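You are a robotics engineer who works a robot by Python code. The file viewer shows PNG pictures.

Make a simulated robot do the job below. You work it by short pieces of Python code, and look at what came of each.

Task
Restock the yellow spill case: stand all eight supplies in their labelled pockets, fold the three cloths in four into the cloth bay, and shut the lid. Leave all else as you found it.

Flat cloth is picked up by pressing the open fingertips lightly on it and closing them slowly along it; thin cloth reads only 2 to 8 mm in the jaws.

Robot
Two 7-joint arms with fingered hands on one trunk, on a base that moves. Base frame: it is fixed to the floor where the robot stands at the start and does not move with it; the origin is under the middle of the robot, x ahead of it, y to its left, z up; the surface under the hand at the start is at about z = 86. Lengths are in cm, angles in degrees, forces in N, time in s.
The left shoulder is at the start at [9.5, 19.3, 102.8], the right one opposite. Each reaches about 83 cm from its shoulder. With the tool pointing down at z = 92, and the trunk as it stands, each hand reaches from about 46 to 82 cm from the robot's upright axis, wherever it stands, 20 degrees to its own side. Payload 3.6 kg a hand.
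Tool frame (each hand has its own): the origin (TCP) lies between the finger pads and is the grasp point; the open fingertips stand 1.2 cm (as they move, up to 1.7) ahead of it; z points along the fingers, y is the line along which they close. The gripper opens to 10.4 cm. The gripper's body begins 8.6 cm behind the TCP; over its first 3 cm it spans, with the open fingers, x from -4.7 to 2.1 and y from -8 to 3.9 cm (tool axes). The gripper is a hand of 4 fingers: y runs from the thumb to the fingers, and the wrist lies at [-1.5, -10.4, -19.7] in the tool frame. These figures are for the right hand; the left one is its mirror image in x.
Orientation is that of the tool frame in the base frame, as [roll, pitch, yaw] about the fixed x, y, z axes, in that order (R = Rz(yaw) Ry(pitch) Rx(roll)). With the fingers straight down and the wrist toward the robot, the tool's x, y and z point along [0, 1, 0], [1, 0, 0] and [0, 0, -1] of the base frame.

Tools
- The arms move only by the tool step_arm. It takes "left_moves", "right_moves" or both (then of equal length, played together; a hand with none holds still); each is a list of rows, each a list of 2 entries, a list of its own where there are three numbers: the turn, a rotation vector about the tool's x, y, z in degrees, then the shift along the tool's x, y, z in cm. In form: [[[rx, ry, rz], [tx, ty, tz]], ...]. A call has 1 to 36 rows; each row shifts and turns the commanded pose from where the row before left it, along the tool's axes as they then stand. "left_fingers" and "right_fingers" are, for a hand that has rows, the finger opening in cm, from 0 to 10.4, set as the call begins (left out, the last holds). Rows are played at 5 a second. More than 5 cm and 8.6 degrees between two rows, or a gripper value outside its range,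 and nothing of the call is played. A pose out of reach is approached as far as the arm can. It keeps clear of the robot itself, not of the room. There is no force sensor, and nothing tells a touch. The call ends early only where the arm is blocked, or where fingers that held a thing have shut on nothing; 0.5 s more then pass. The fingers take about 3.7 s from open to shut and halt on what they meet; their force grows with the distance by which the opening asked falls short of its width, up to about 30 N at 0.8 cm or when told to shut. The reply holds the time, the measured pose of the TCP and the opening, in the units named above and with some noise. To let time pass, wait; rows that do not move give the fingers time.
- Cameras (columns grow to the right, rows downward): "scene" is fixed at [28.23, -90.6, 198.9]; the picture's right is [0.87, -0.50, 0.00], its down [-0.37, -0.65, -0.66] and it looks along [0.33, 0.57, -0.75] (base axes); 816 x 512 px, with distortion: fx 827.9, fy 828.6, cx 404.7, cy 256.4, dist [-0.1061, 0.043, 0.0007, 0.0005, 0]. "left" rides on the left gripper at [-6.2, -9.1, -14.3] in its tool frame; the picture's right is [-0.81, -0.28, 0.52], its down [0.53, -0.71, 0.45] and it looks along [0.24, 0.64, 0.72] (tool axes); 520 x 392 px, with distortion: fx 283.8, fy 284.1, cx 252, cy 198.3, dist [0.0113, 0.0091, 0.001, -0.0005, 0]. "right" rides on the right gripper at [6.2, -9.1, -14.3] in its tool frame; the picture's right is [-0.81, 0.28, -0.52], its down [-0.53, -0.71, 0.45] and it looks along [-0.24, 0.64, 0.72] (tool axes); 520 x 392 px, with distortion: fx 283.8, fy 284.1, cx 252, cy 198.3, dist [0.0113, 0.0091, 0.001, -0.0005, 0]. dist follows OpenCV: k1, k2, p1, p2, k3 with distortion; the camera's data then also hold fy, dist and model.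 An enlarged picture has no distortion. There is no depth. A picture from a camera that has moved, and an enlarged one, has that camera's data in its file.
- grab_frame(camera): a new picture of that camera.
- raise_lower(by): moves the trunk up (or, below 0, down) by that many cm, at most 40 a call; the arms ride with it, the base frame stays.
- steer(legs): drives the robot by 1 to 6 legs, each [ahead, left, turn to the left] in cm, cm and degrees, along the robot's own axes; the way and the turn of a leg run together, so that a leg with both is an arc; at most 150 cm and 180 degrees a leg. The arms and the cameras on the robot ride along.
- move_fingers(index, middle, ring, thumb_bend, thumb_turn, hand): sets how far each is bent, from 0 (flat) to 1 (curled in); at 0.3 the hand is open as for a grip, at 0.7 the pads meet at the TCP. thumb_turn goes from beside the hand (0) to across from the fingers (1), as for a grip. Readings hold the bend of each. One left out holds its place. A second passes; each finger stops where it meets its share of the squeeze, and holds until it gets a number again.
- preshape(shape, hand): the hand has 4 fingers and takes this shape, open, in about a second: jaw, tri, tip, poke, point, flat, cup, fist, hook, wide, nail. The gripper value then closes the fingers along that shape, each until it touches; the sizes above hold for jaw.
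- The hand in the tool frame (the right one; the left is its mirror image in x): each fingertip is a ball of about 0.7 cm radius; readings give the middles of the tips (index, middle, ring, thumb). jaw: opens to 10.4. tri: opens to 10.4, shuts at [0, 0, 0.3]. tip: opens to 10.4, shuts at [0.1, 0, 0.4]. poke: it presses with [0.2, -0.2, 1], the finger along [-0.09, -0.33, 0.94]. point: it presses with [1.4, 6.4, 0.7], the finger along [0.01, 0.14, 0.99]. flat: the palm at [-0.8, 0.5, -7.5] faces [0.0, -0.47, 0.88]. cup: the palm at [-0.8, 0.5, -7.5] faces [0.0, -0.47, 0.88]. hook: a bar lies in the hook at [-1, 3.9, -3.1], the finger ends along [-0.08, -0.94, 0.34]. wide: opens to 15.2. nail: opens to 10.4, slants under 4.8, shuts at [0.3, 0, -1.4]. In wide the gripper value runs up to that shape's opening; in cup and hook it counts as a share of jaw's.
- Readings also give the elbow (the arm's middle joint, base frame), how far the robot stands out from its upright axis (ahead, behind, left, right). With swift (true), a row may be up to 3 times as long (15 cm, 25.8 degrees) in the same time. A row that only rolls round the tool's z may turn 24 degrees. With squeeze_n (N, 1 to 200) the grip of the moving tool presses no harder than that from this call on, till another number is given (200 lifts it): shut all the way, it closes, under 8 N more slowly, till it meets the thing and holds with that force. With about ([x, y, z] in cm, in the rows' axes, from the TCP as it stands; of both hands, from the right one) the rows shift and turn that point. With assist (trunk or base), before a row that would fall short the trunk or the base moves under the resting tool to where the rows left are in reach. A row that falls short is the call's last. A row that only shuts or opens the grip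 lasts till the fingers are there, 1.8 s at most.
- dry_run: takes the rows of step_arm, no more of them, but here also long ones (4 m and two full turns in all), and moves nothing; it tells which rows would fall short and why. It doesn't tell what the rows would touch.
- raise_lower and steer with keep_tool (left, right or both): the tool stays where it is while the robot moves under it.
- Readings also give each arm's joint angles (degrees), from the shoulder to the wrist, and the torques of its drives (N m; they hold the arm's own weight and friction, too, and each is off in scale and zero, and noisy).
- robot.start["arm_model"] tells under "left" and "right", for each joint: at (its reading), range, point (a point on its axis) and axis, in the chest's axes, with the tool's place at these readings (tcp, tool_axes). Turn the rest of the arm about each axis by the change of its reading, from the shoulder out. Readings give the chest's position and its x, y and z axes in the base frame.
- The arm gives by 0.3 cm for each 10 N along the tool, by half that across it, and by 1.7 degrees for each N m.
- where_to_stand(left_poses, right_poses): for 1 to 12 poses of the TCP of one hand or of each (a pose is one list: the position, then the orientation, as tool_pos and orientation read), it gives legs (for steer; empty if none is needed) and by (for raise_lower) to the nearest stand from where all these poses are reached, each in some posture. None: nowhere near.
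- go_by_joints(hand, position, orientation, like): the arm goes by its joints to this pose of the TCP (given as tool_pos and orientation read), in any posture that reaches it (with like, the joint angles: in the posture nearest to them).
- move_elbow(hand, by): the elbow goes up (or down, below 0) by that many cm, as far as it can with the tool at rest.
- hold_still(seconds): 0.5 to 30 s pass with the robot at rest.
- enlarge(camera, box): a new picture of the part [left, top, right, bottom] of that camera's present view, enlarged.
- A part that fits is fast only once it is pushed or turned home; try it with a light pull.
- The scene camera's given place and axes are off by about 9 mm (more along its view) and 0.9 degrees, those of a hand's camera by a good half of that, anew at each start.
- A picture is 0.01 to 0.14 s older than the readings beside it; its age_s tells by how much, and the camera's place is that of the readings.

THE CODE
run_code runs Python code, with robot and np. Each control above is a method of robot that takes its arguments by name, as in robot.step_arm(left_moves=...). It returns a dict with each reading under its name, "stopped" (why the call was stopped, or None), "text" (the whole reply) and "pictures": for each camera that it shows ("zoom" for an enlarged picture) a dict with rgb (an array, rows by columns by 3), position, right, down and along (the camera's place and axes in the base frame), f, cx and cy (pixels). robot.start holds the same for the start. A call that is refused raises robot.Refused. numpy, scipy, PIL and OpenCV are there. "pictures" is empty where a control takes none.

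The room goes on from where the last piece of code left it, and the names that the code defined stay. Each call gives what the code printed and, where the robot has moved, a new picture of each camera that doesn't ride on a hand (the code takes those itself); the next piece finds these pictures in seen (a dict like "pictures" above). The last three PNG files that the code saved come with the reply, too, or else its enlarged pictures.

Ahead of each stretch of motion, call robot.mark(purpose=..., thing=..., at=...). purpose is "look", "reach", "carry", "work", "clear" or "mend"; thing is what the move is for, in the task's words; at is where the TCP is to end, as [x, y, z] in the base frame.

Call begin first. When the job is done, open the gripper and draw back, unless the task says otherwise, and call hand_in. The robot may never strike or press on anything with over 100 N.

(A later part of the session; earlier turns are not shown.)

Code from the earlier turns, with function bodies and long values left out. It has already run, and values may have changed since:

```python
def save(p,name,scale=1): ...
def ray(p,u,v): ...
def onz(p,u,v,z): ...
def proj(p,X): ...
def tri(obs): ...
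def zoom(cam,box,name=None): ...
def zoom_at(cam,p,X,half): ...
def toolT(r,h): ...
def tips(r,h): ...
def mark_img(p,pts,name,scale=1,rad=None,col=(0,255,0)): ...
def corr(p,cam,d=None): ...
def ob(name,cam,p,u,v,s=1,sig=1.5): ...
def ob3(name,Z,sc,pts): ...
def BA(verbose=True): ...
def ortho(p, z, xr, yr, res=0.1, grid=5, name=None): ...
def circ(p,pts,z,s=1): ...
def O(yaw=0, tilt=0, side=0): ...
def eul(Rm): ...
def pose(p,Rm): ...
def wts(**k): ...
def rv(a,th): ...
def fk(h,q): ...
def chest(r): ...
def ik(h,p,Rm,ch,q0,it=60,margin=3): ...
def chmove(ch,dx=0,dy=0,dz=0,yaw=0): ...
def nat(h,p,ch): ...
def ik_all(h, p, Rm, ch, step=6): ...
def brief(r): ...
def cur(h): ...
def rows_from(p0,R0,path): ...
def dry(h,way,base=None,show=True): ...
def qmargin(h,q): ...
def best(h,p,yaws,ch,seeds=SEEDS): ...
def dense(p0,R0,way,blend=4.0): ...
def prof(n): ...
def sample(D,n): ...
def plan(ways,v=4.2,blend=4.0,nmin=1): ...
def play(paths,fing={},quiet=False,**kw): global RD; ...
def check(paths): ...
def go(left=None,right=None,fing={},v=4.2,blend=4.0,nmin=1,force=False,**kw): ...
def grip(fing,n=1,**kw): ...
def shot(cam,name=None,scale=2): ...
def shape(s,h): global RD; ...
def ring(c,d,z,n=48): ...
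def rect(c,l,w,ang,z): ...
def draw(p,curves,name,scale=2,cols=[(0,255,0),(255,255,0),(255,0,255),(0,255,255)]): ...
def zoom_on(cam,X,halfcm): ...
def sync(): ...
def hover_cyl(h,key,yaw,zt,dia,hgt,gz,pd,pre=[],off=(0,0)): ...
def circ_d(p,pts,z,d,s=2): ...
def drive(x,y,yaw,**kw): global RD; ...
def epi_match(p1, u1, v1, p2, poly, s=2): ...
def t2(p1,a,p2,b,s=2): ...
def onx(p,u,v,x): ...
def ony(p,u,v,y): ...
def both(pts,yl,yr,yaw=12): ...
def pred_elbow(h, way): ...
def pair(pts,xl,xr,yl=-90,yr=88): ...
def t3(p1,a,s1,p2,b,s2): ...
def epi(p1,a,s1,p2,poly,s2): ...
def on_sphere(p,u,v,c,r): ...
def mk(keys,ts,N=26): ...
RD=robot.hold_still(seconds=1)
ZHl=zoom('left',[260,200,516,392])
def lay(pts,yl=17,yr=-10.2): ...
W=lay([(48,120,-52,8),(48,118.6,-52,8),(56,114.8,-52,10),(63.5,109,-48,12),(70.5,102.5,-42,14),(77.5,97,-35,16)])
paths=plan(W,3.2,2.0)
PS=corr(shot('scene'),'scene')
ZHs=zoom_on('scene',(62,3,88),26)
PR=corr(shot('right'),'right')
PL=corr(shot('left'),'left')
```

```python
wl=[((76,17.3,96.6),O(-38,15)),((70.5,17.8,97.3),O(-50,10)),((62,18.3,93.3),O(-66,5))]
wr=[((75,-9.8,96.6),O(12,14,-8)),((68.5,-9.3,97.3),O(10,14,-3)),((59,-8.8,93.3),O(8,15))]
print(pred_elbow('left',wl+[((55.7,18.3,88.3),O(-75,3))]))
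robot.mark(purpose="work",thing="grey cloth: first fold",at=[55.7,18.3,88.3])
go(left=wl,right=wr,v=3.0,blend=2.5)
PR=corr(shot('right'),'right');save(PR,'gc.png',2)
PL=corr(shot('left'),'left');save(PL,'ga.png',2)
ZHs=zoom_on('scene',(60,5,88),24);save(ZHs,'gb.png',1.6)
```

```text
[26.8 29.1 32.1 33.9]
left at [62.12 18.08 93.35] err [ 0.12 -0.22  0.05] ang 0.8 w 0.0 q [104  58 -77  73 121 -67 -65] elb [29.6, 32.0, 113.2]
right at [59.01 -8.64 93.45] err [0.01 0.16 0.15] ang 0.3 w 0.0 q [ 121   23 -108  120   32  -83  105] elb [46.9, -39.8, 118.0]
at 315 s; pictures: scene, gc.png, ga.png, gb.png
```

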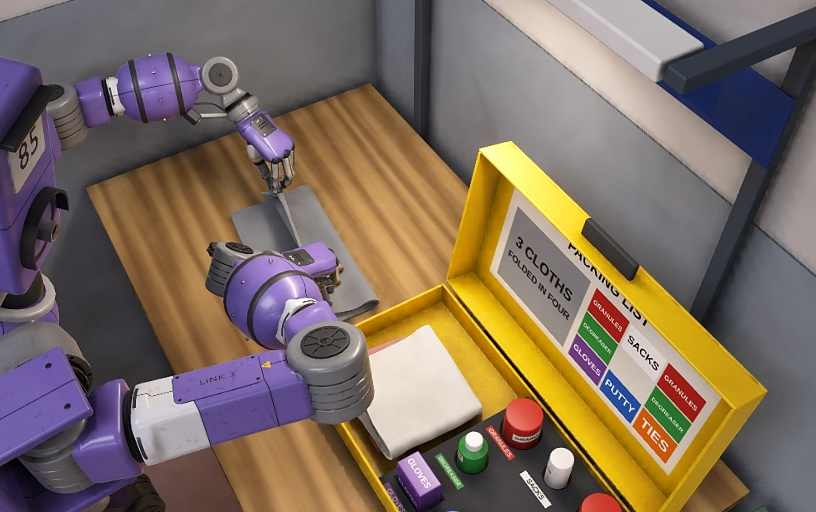

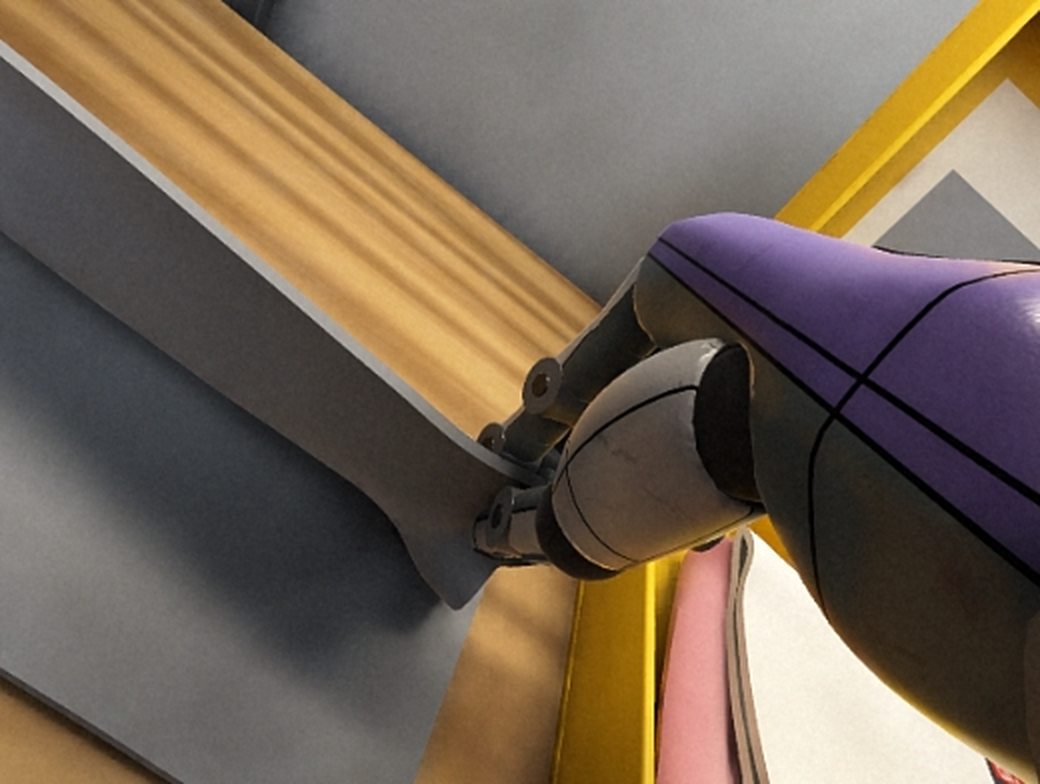

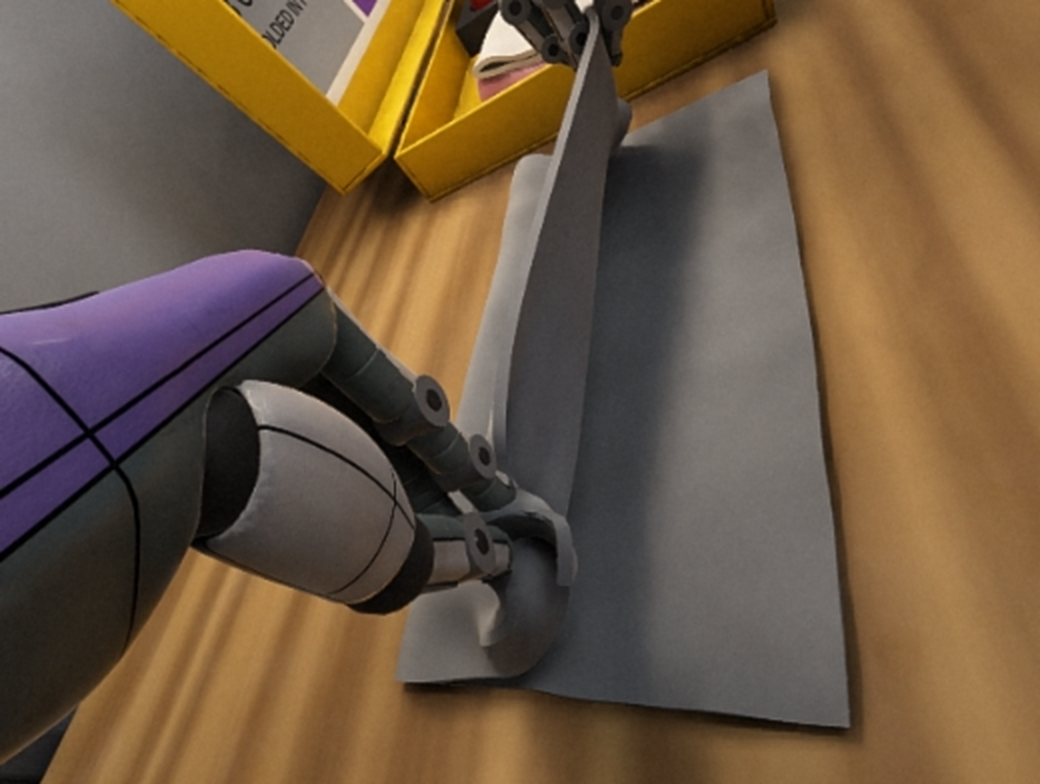

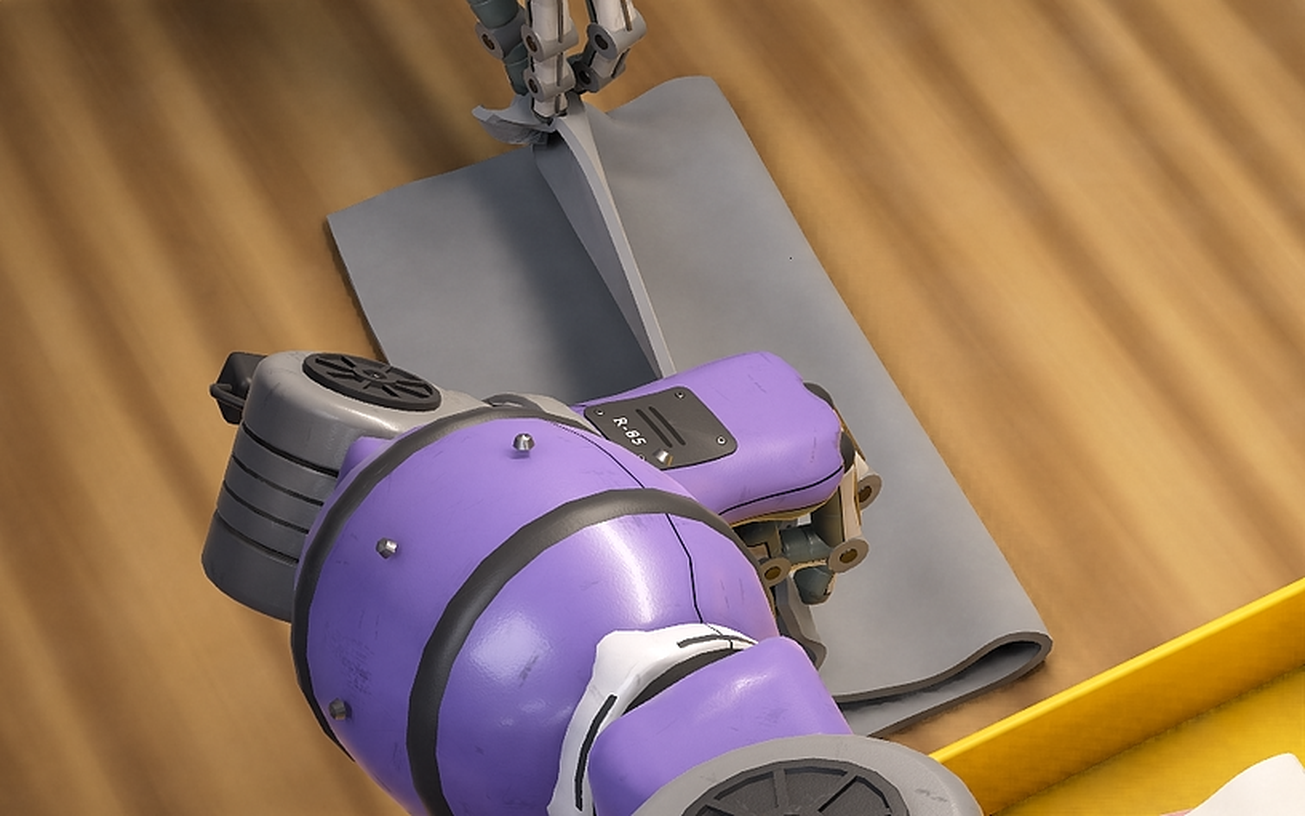

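```python
for a in [(767,70),(850,725),(812,320),(630,133)]: print(a,onz(PL,a[0]/2,a[1]/2,86.42))
for a in [(0,668),(178,782),(415,782),(480,600)]: print(a,onz(PR,a[0]/2,a[1]/2,86.42))
for a in [(327,216),(715,82),(1052,645),(900,390)]: print(a,onz(ZHs,a[0]/1.6,a[1]/1.6,87.2))
print(t3(PL,(563,586),2,ZHs,(473,112),1.6), cur('left')[0])
```

```text
(767, 70) [ 51.26 -11.35  86.42]
(850, 725) [53.39 22.13 86.42]
(812, 320) [51.96  7.94 86.42]
(630, 133) [ 59.64 -11.63  86.42]
(0, 668) [51.57 -0.7  86.42]
(178, 782) [51.41 -5.69 86.42]
(415, 782) [ 54.24 -11.61  86.42]
(480, 600) [ 61.15 -11.65  86.42]
(327, 216) [53.16 21.32 87.2 ]
(715, 82) [69.64 20.71 87.2 ]
(1052, 645) [ 67.74 -11.56  87.2 ]
(900, 390) [68.56  2.04 87.2 ]
(array([59.41, 19.71, 91.47]), 0.22) [62.12 18.08 93.35]
at 315 s; pictures: none, as the robot has not moved
```

```python
wl=[((58,18.3,90.6),O(-72,4)),((55.7,18.4,88.3),O(-76,3))]
wr=[((55.2,-8.9,91),O(7,17)),((52.7,-9.0,88.7),O(6,18))]
go(left=wl,right=wr,v=2.0,blend=2.0)
PR=corr(shot('right'),'right');save(PR,'gc.png',2)
PL=corr(shot('left'),'left');save(PL,'ga.png',2)
ZHs=zoom_on('scene',(60,5,88),24);save(ZHs,'gb.png',1.6)
```

```text
left at [56.09 18.09 88.83] err [ 0.39 -0.31  0.53] ang 1.2 w 0.0 q [ 96  64 -77  82 121 -67 -74] elb [26.3, 33.6, 112.0]
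right at [52.71 -8.77 88.92] err [0.01 0.23 0.22] ang 0.6 w 0.0 q [ 113   18 -114  127   20  -97  117] elb [47.2, -37.4, 113.8]
at 316 s; pictures: scene, gc.png, ga.png, gb.png
```

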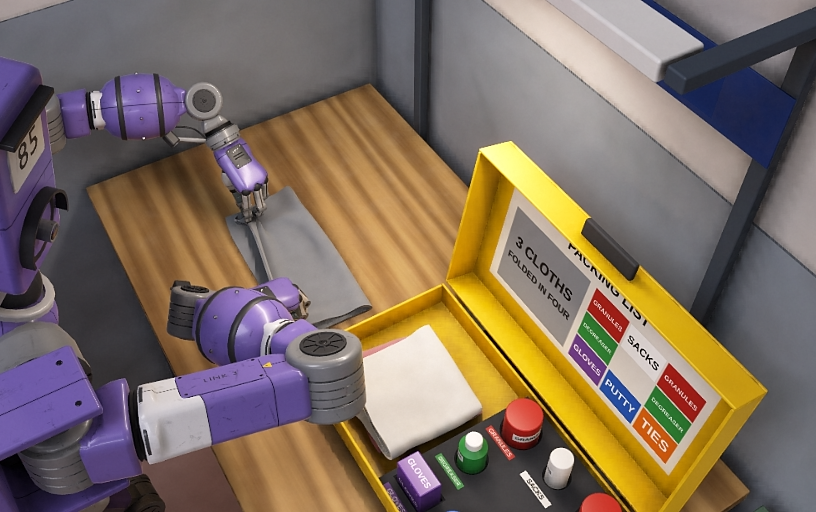

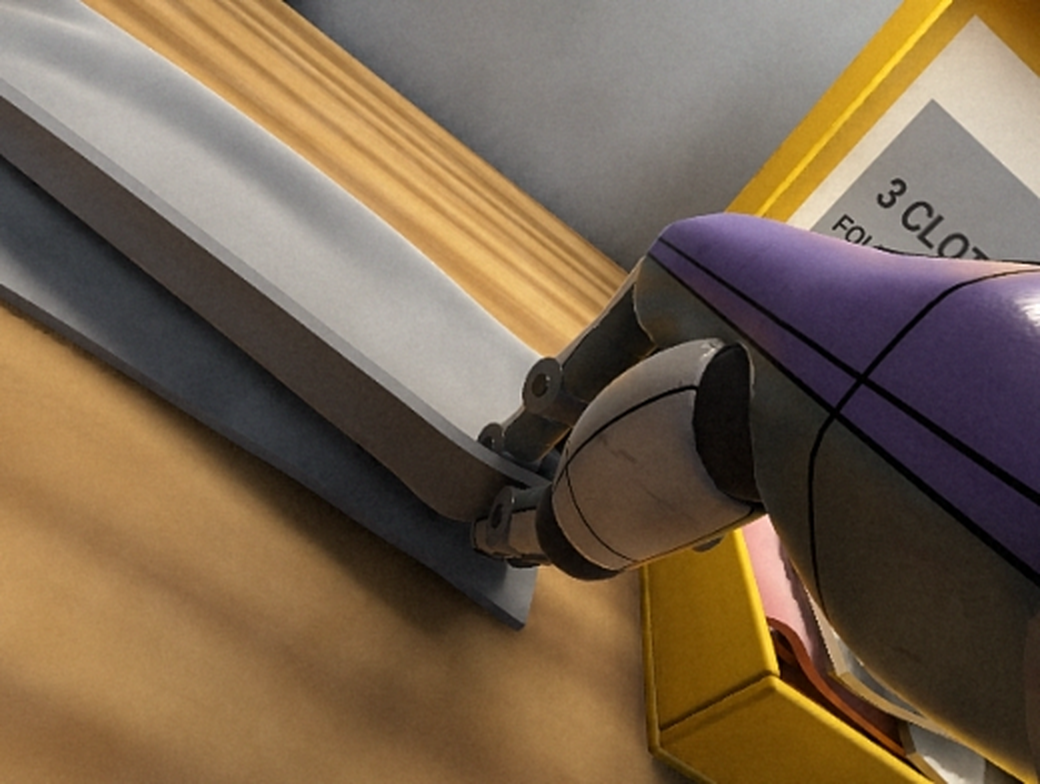

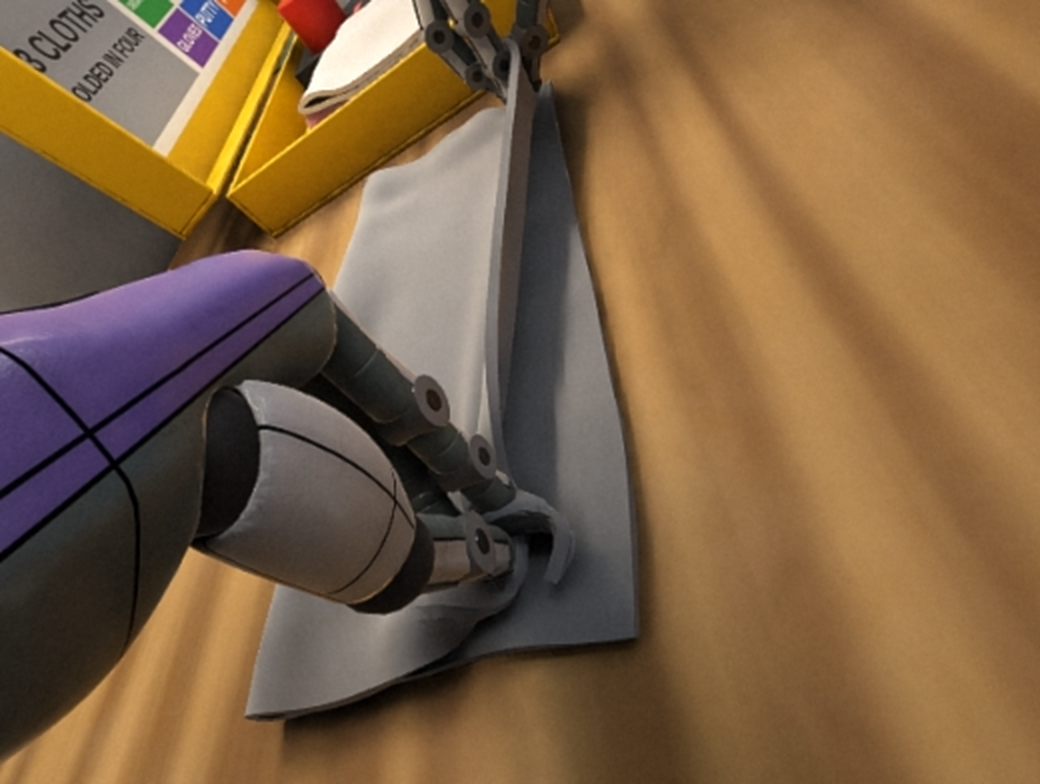

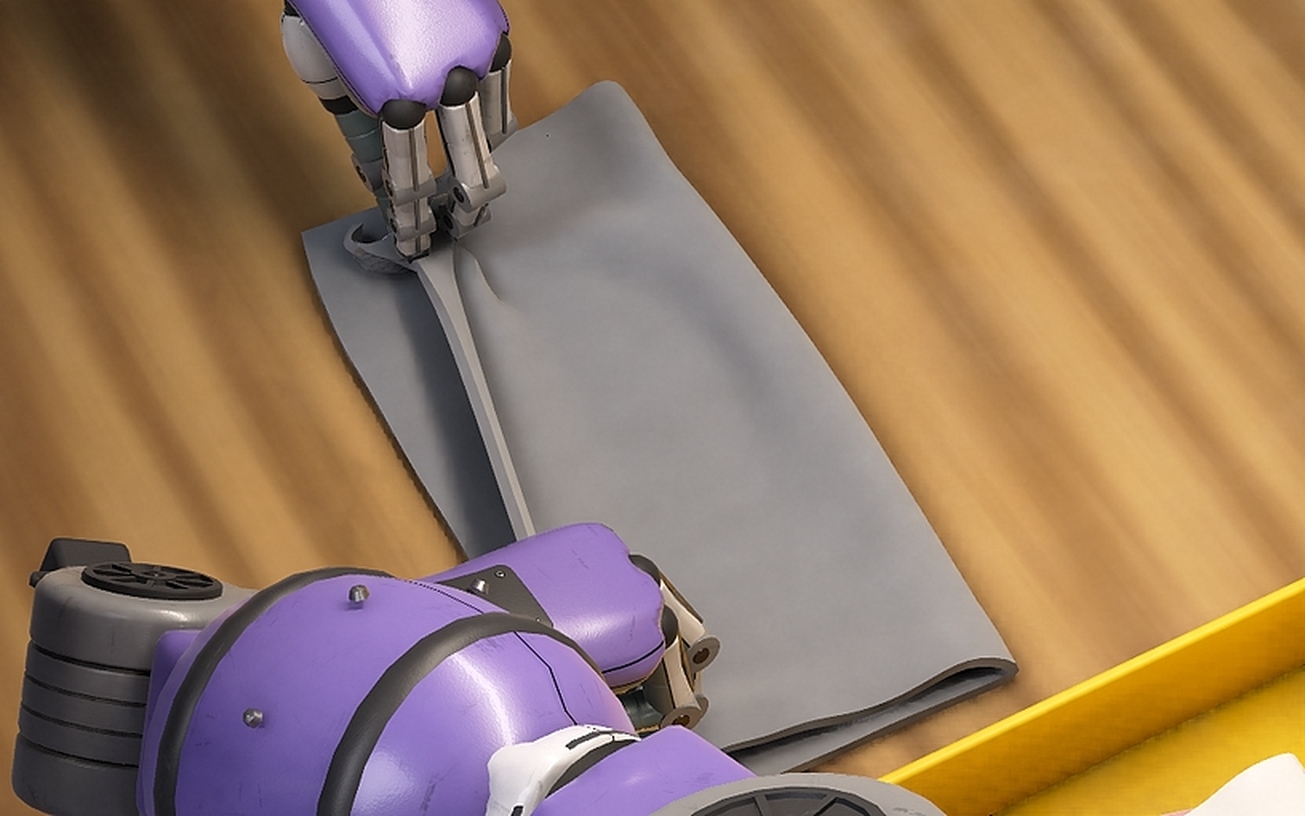

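```python
for a in [(301,232),(335,330),(400,440),(465,555)]: print('hem',a,onz(ZHs,a[0]/1.6,a[1]/1.6,86.42))
for a in [(618,84),(690,185),(850,400),(1015,668)]: print('fold',a,onz(ZHs,a[0]/1.6,a[1]/1.6,87.2))
for a in [(637,638),(550,82),(490,652),(400,680)]: print(a,onz(PL,a[0]/2,a[1]/2,86.42))
print(onz(PL,246/2,715/2,87.2),onz(PR,523/2,627/2,86.42))
save(zoom('left',[100,250,330,385]),'ga.png',2)
ortho(ZHs,86.9,(44,74),(-16,26),res=0.04,grid=5,name='gb.png');
save(zoom_on('right',(58,10,87),12),'gc.png',2)
```

```text
hem (301, 232) [52.12 21.78 86.42]
hem (335, 330) [51.33 16.18 86.42]
hem (400, 440) [51.36  9.69 86.42]
hem (465, 555) [51.3   3.28 86.42]
fold (618, 84) [66.17 22.54 87.2 ]
fold (690, 185) [66.27 15.86 87.2 ]
fold (850, 400) [66.69  2.52 87.2 ]
fold (1015, 668) [ 66.1  -11.83  87.2 ]
(637, 638) [52.21 21.85 86.42]
(550, 82) [ 51.36 -11.26  86.42]
(490, 652) [56.94 21.39 86.42]
(400, 680) [60.48 21.63 86.42]
[66.91 21.89 87.2 ] [ 51.19 -11.46  86.42]
at 316 s; pictures: ga.png, gb.png, gc.png
```

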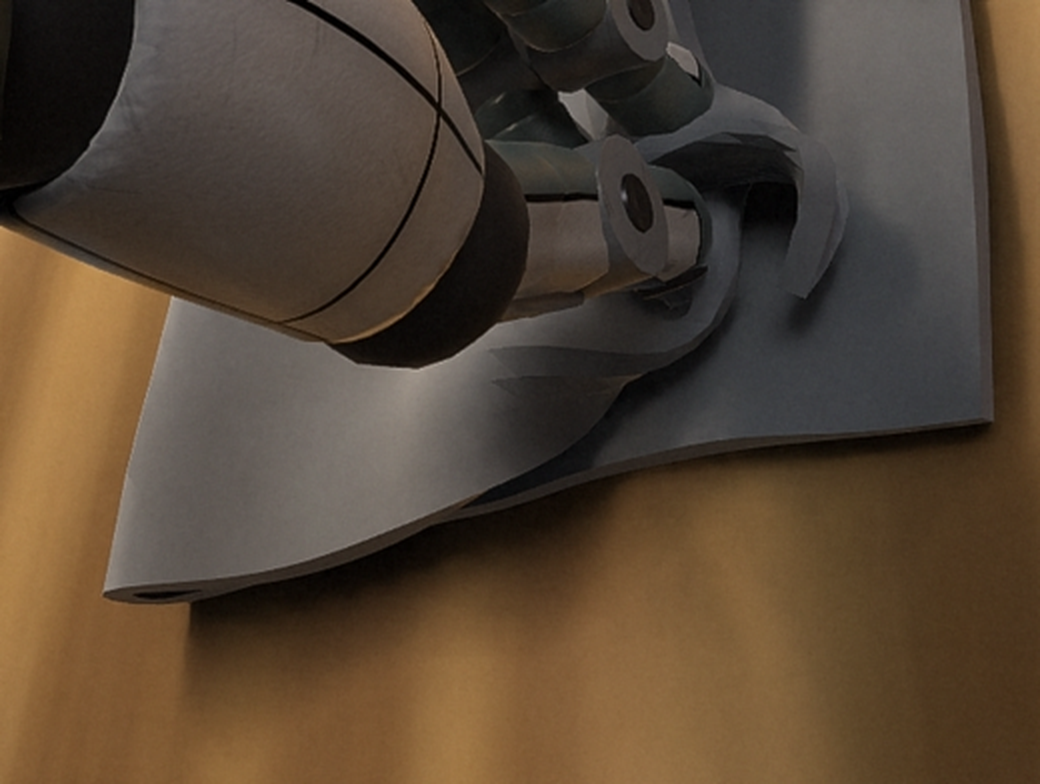

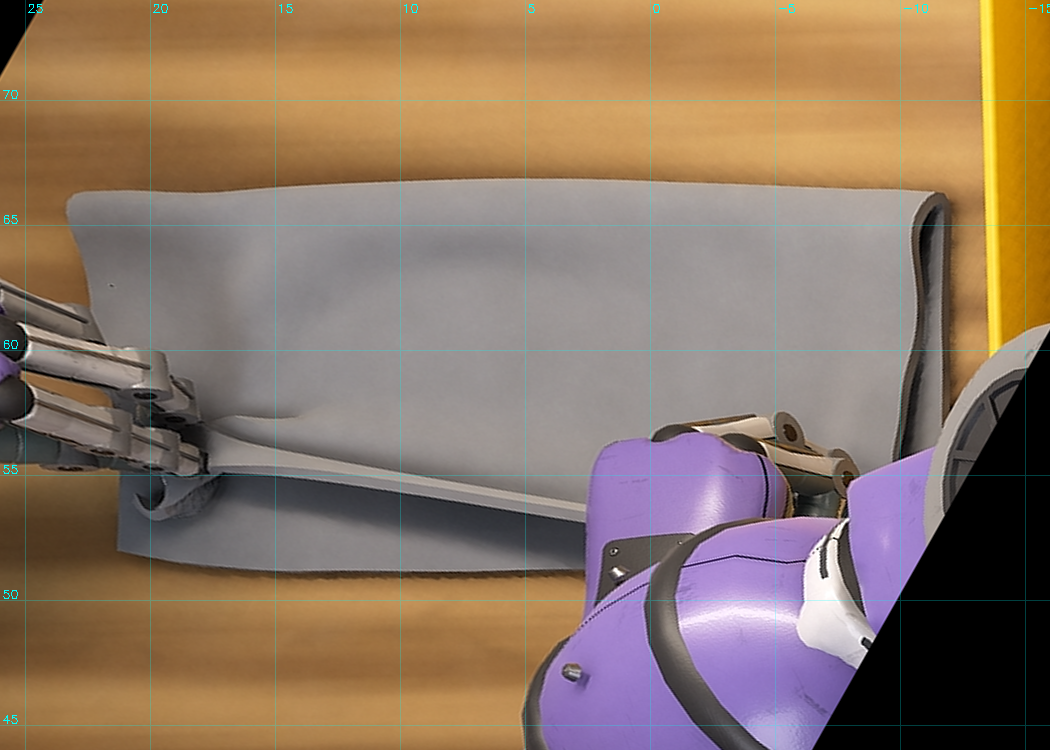

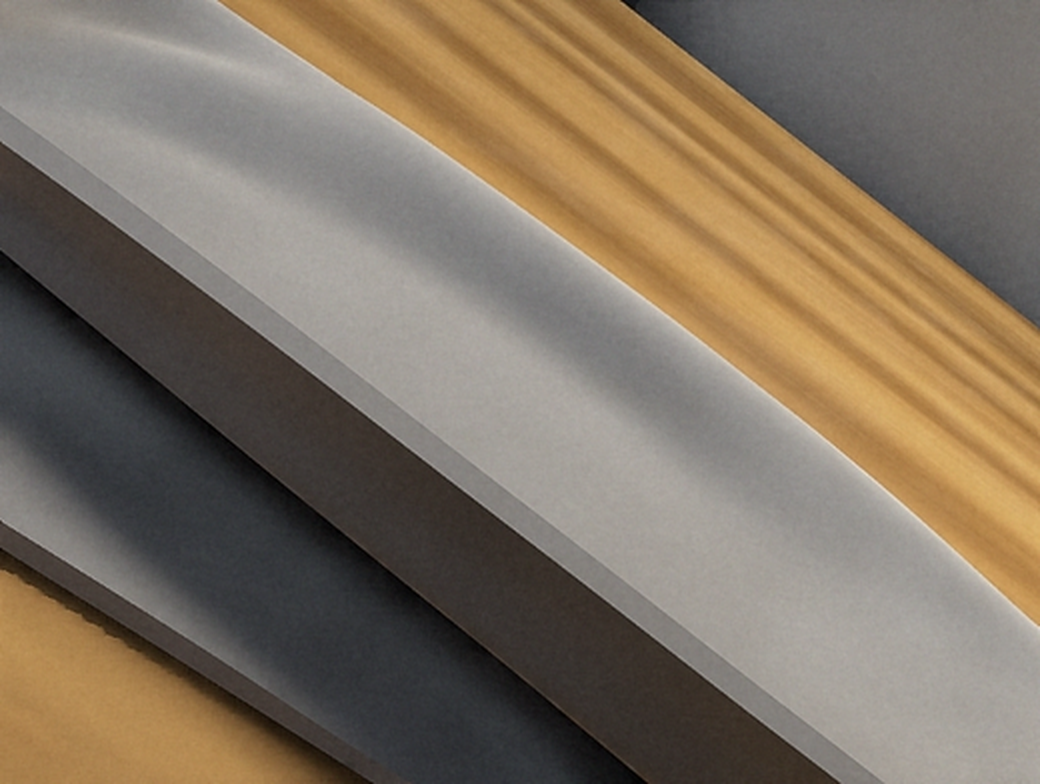

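```python
robot.mark(purpose="clear",thing="grey cloth",at=[53.7,5.2,95])
grip({'left':3.6,'right':3.6})
wl=[((54.7,19.2,89.2),O(-76,3)),((54.3,19.2,94),O(-78,3)),((54,14,97),O(-85,2))]
wr=[((50.7,-9.0,89.3),O(6,18)),((50.7,-8.8,94.5),O(10,14)),((57,-5,98),O(45,3))]
print(pred_elbow('left',wl))
go(left=wl,right=wr,v=2.6,blend=1.5)
PR=corr(shot('right'),'right');save(PR,'gc.png',2)
PL=corr(shot('left'),'left');save(PL,'ga.png',2)
ZHs=zoom_on('scene',(60,5,88),24);save(ZHs,'gb.png',1.6)
```

```text
left at [55.84 18.36 88.26] err [ 0.14 -0.04 -0.04] ang 0.5 w 4.37 q [ 96  64 -78  82 121 -67 -74] elb [26.2, 33.6, 111.9]
right at [52.64 -8.95 88.72] err [-0.06  0.05  0.02] ang 0.3 w 3.89 q [ 113   18 -114  128   21  -97  117] elb [47.2, -37.4, 113.8]
[34.4 34.7 33.8]
left at [54.15 13.97 97.01] err [ 0.15 -0.03  0.01] ang 0.5 w 3.59 q [106  64 -76  92 120 -76 -66] elb [26.9, 33.7, 114.5]
right at [56.99 -4.97 98.04] err [-0.01  0.03  0.04] ang 0.5 w 3.89 q [ 129   28 -103  112   64  -52   57] elb [45.8, -42.3, 122.4]
at 321 s; pictures: scene, gc.png, ga.png, gb.png
```

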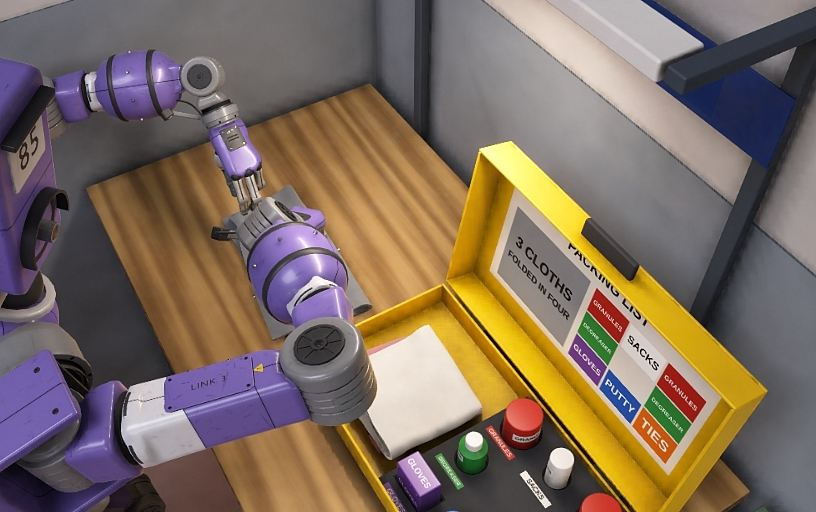

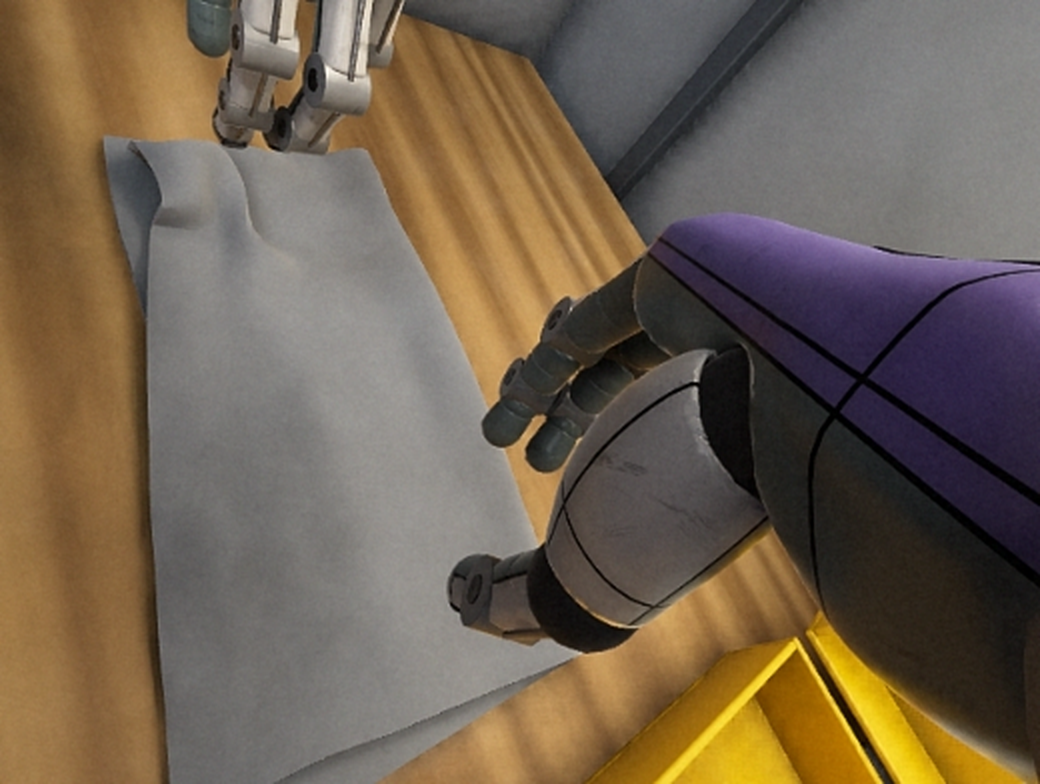

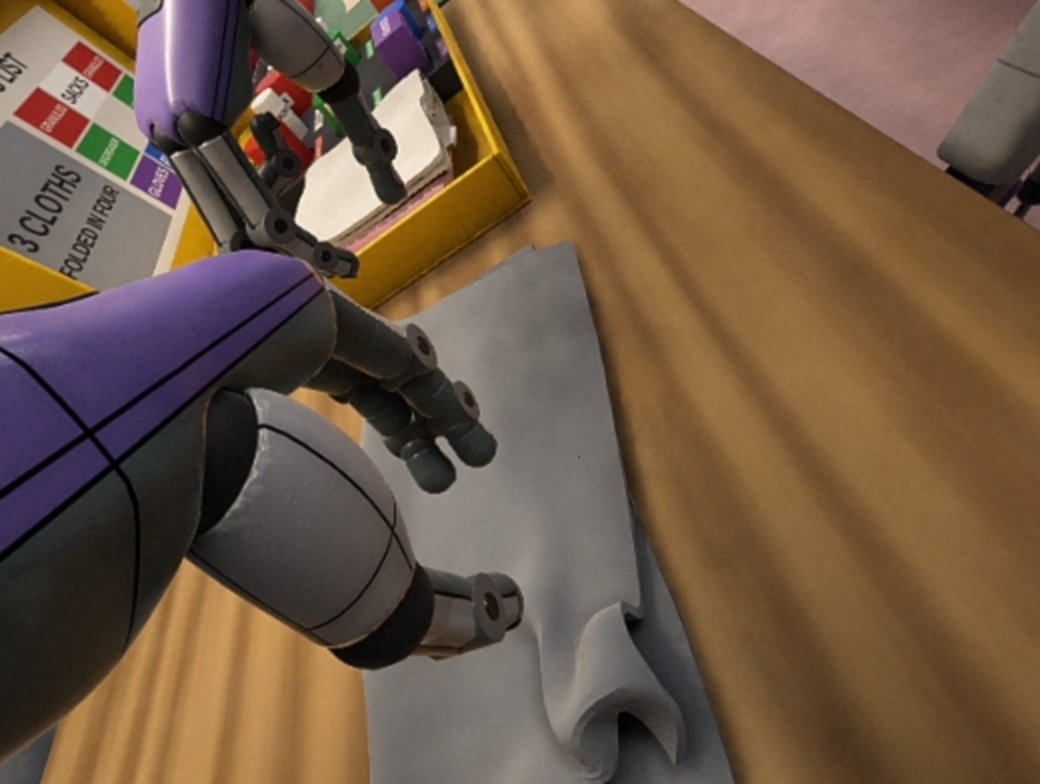

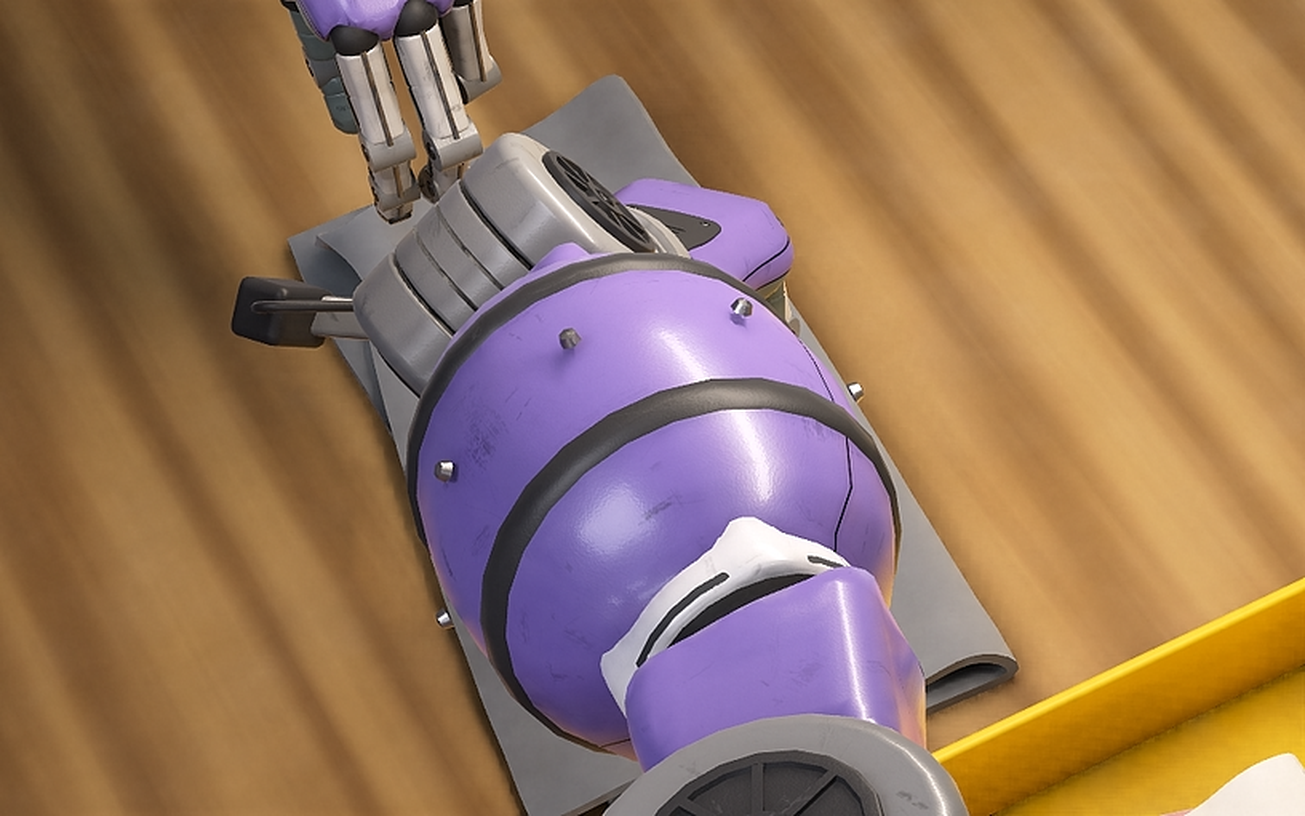

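```python
a=ortho(PR,86.85,(44,72),(-16,26),res=0.04,grid=5,name='gc.png');b=ortho(PL,86.85,(44,72),(-16,26),res=0.04,grid=5,name='ga.png')
print([onz(PL,a[0]/2,a[1]/2,z) for a,z in [((572,241),86.85),((530,245),86.42),((625,480),86.85)]])
print([onz(PR,a[0]/2,a[1]/2,z) for a,z in [((104,137),86.42),((368,150),87.3),((148,400),86.85),((490,430),87.3),((570,657),87.3),((330,760),86.85),((420,755),86.42)]])
print(t3(PR,(130,143),2,PL,(677,762),2))
```

```text
[array([48.7 , -8.62, 86.85]), array([ 51.54, -11.46,  86.42]), array([51.25,  9.3 , 86.85])]
[array([51.43, 21.62, 86.42]), array([66.71, 23.24, 87.3 ]), array([50.4 ,  5.75, 86.85]), array([66.45,  1.19, 87.3 ]), array([ 65.22, -11.25,  87.3 ]), array([53.37, -9.99, 86.85]), array([ 56.84, -11.54,  86.42])]
(array([52.63, 20.35, 87.54]), 0.38)
at 321 s; pictures: gc.png, ga.png
```

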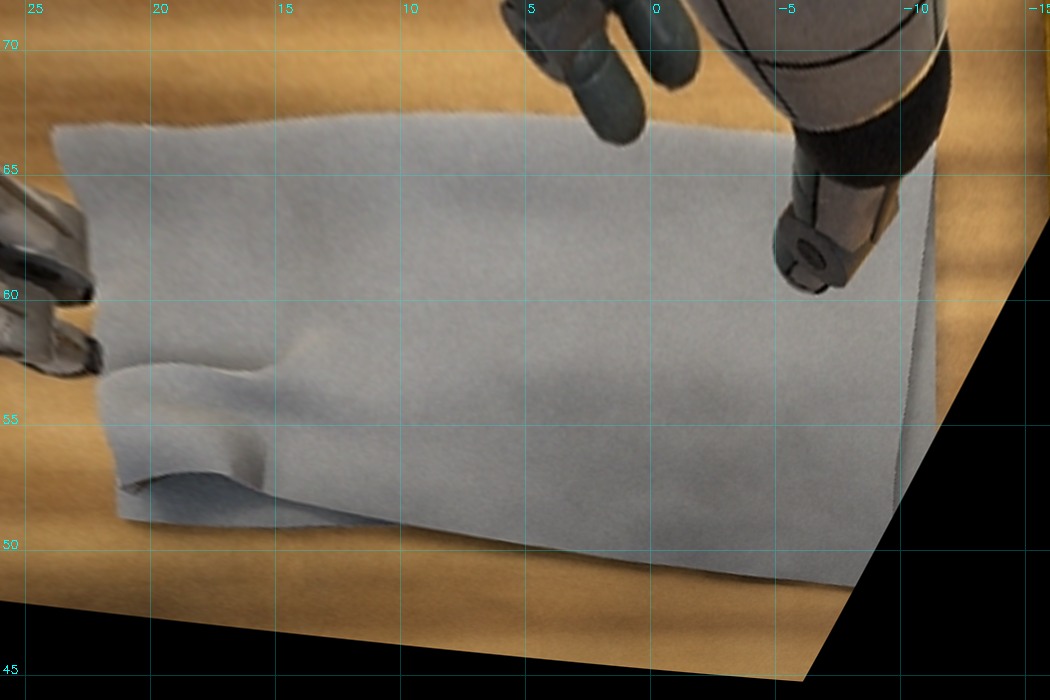

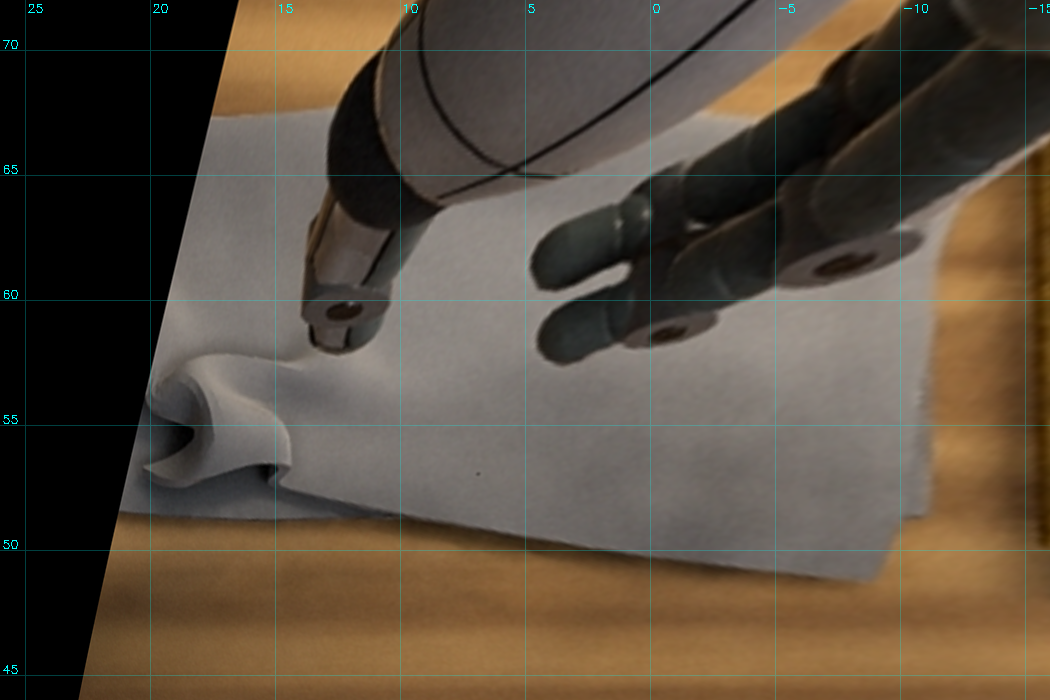

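```python
ZWa=zoom_on('left',(57,-27,89.5),14);save(ZWa,'ga.png',2)
ZWb=zoom_on('scene',(60,-29,89.5),14);save(ZWb,'gb.png',1.6)
ortho(PS,90,(46,80),(-46,-12),res=0.04,grid=5,name='gc.png');
```

```text
at 321 s; pictures: ga.png, gb.png, gc.png
```

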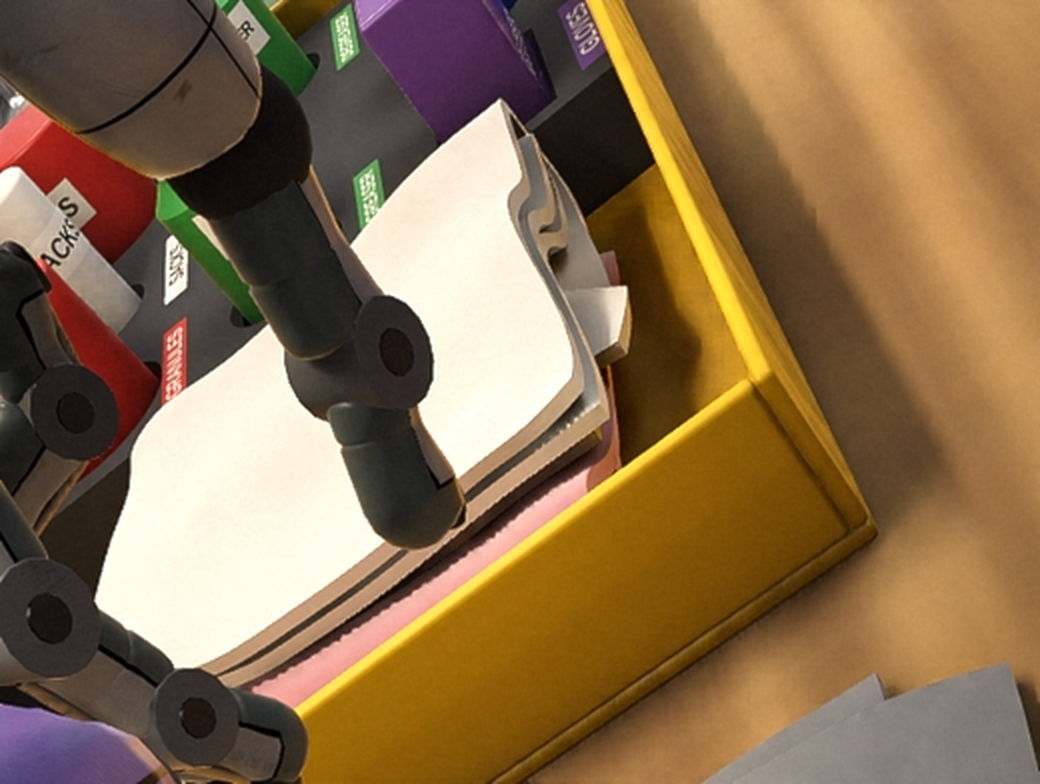

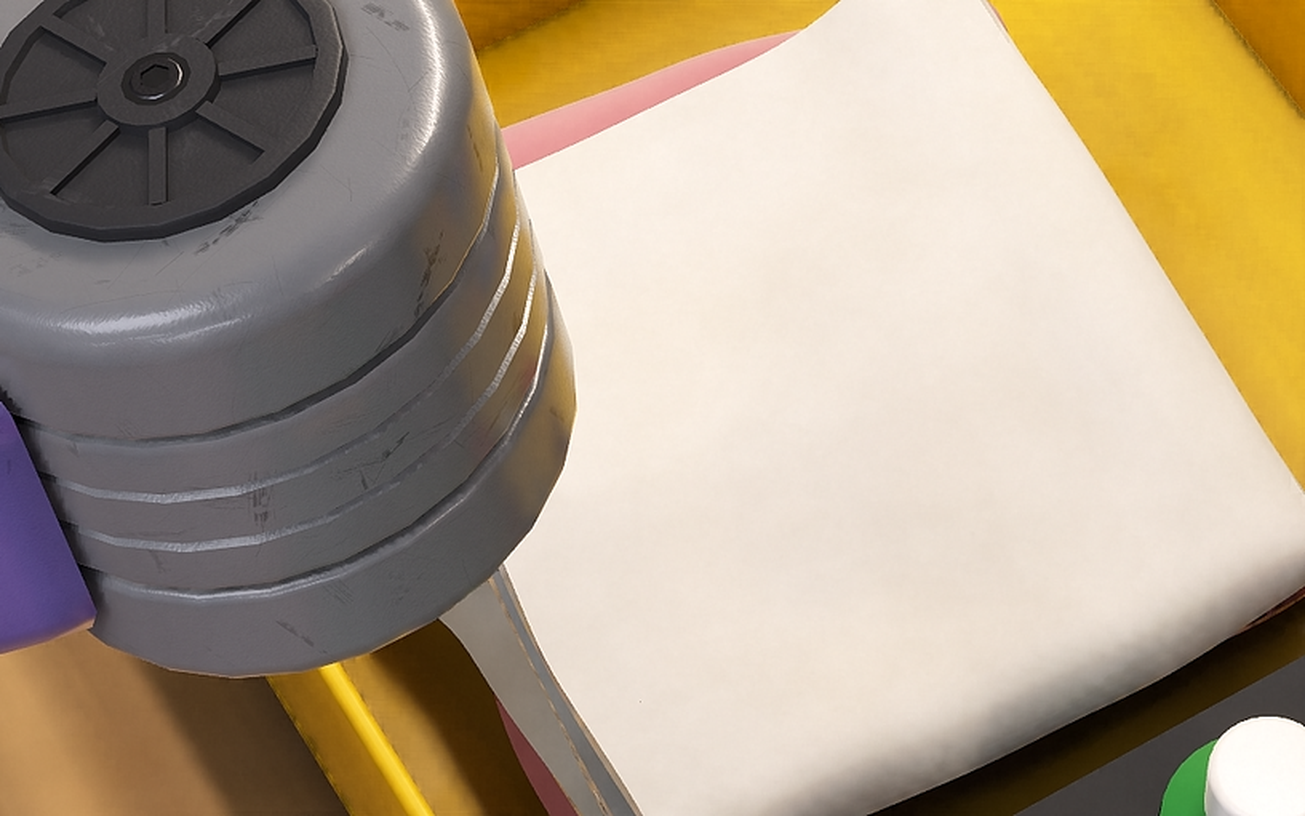

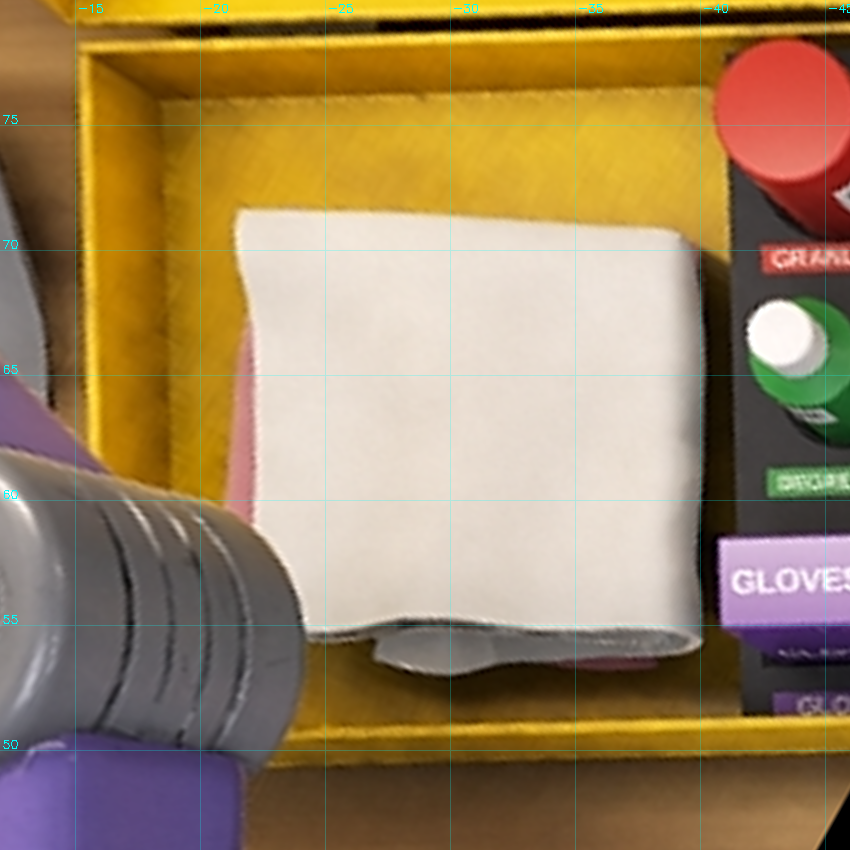

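```python
pl=np.array([53.7,5.0,87.42]);pr=np.array([64.1,5.2,87.42])
wl=[((53.7,7.5,94.5),O(-89,1.5)),(pl+[0,0,3],O(-90,1.5)),(pl,O(-90,1.5))]
wr=[((63.3,-0.5,96),O(74,2)),(pr+[0,0,3.5],O(88,1.5)),(pr,O(88,1.5))]
robot.mark(purpose="reach",thing="grey cloth: middle of the folded strip",at=[float(v) for v in pl])
go(left=wl[:2],right=wr[:2],fing={'left':4.6,'right':4.6},v=3.0,blend=2.5)
go(left=wl[2:],right=wr[2:],v=1.2)
PR=corr(shot('right'),'right');save(PR,'gc.png',2)
PL=corr(shot('left'),'left');save(PL,'ga.png',2)
```

```text
left at [53.85  4.91 90.41] err [ 0.15 -0.09 -0.01] ang 0.3 w 4.4 q [101  54 -81  97 113 -66 -61] elb [30.8, 31.0, 111.8]
right at [64.17  5.16 90.9 ] err [ 0.07 -0.04 -0.02] ang 0.6 w 4.51 q [111   2 -91  54 109 -53 -40] elb [47.2, -28.3, 113.2]
left at [53.86  4.89 87.74] err [ 0.16 -0.11  0.32] ang 0.3 w 4.48 q [ 98  54 -81  95 112 -64 -64] elb [30.8, 30.7, 110.6]
right at [64.16  5.2  87.71] err [0.06 0.   0.29] ang 0.6 w 4.55 q [107   1 -91  51 107 -51 -42] elb [46.8, -27.8, 111.3]
at 324 s; pictures: scene, gc.png, ga.png
```

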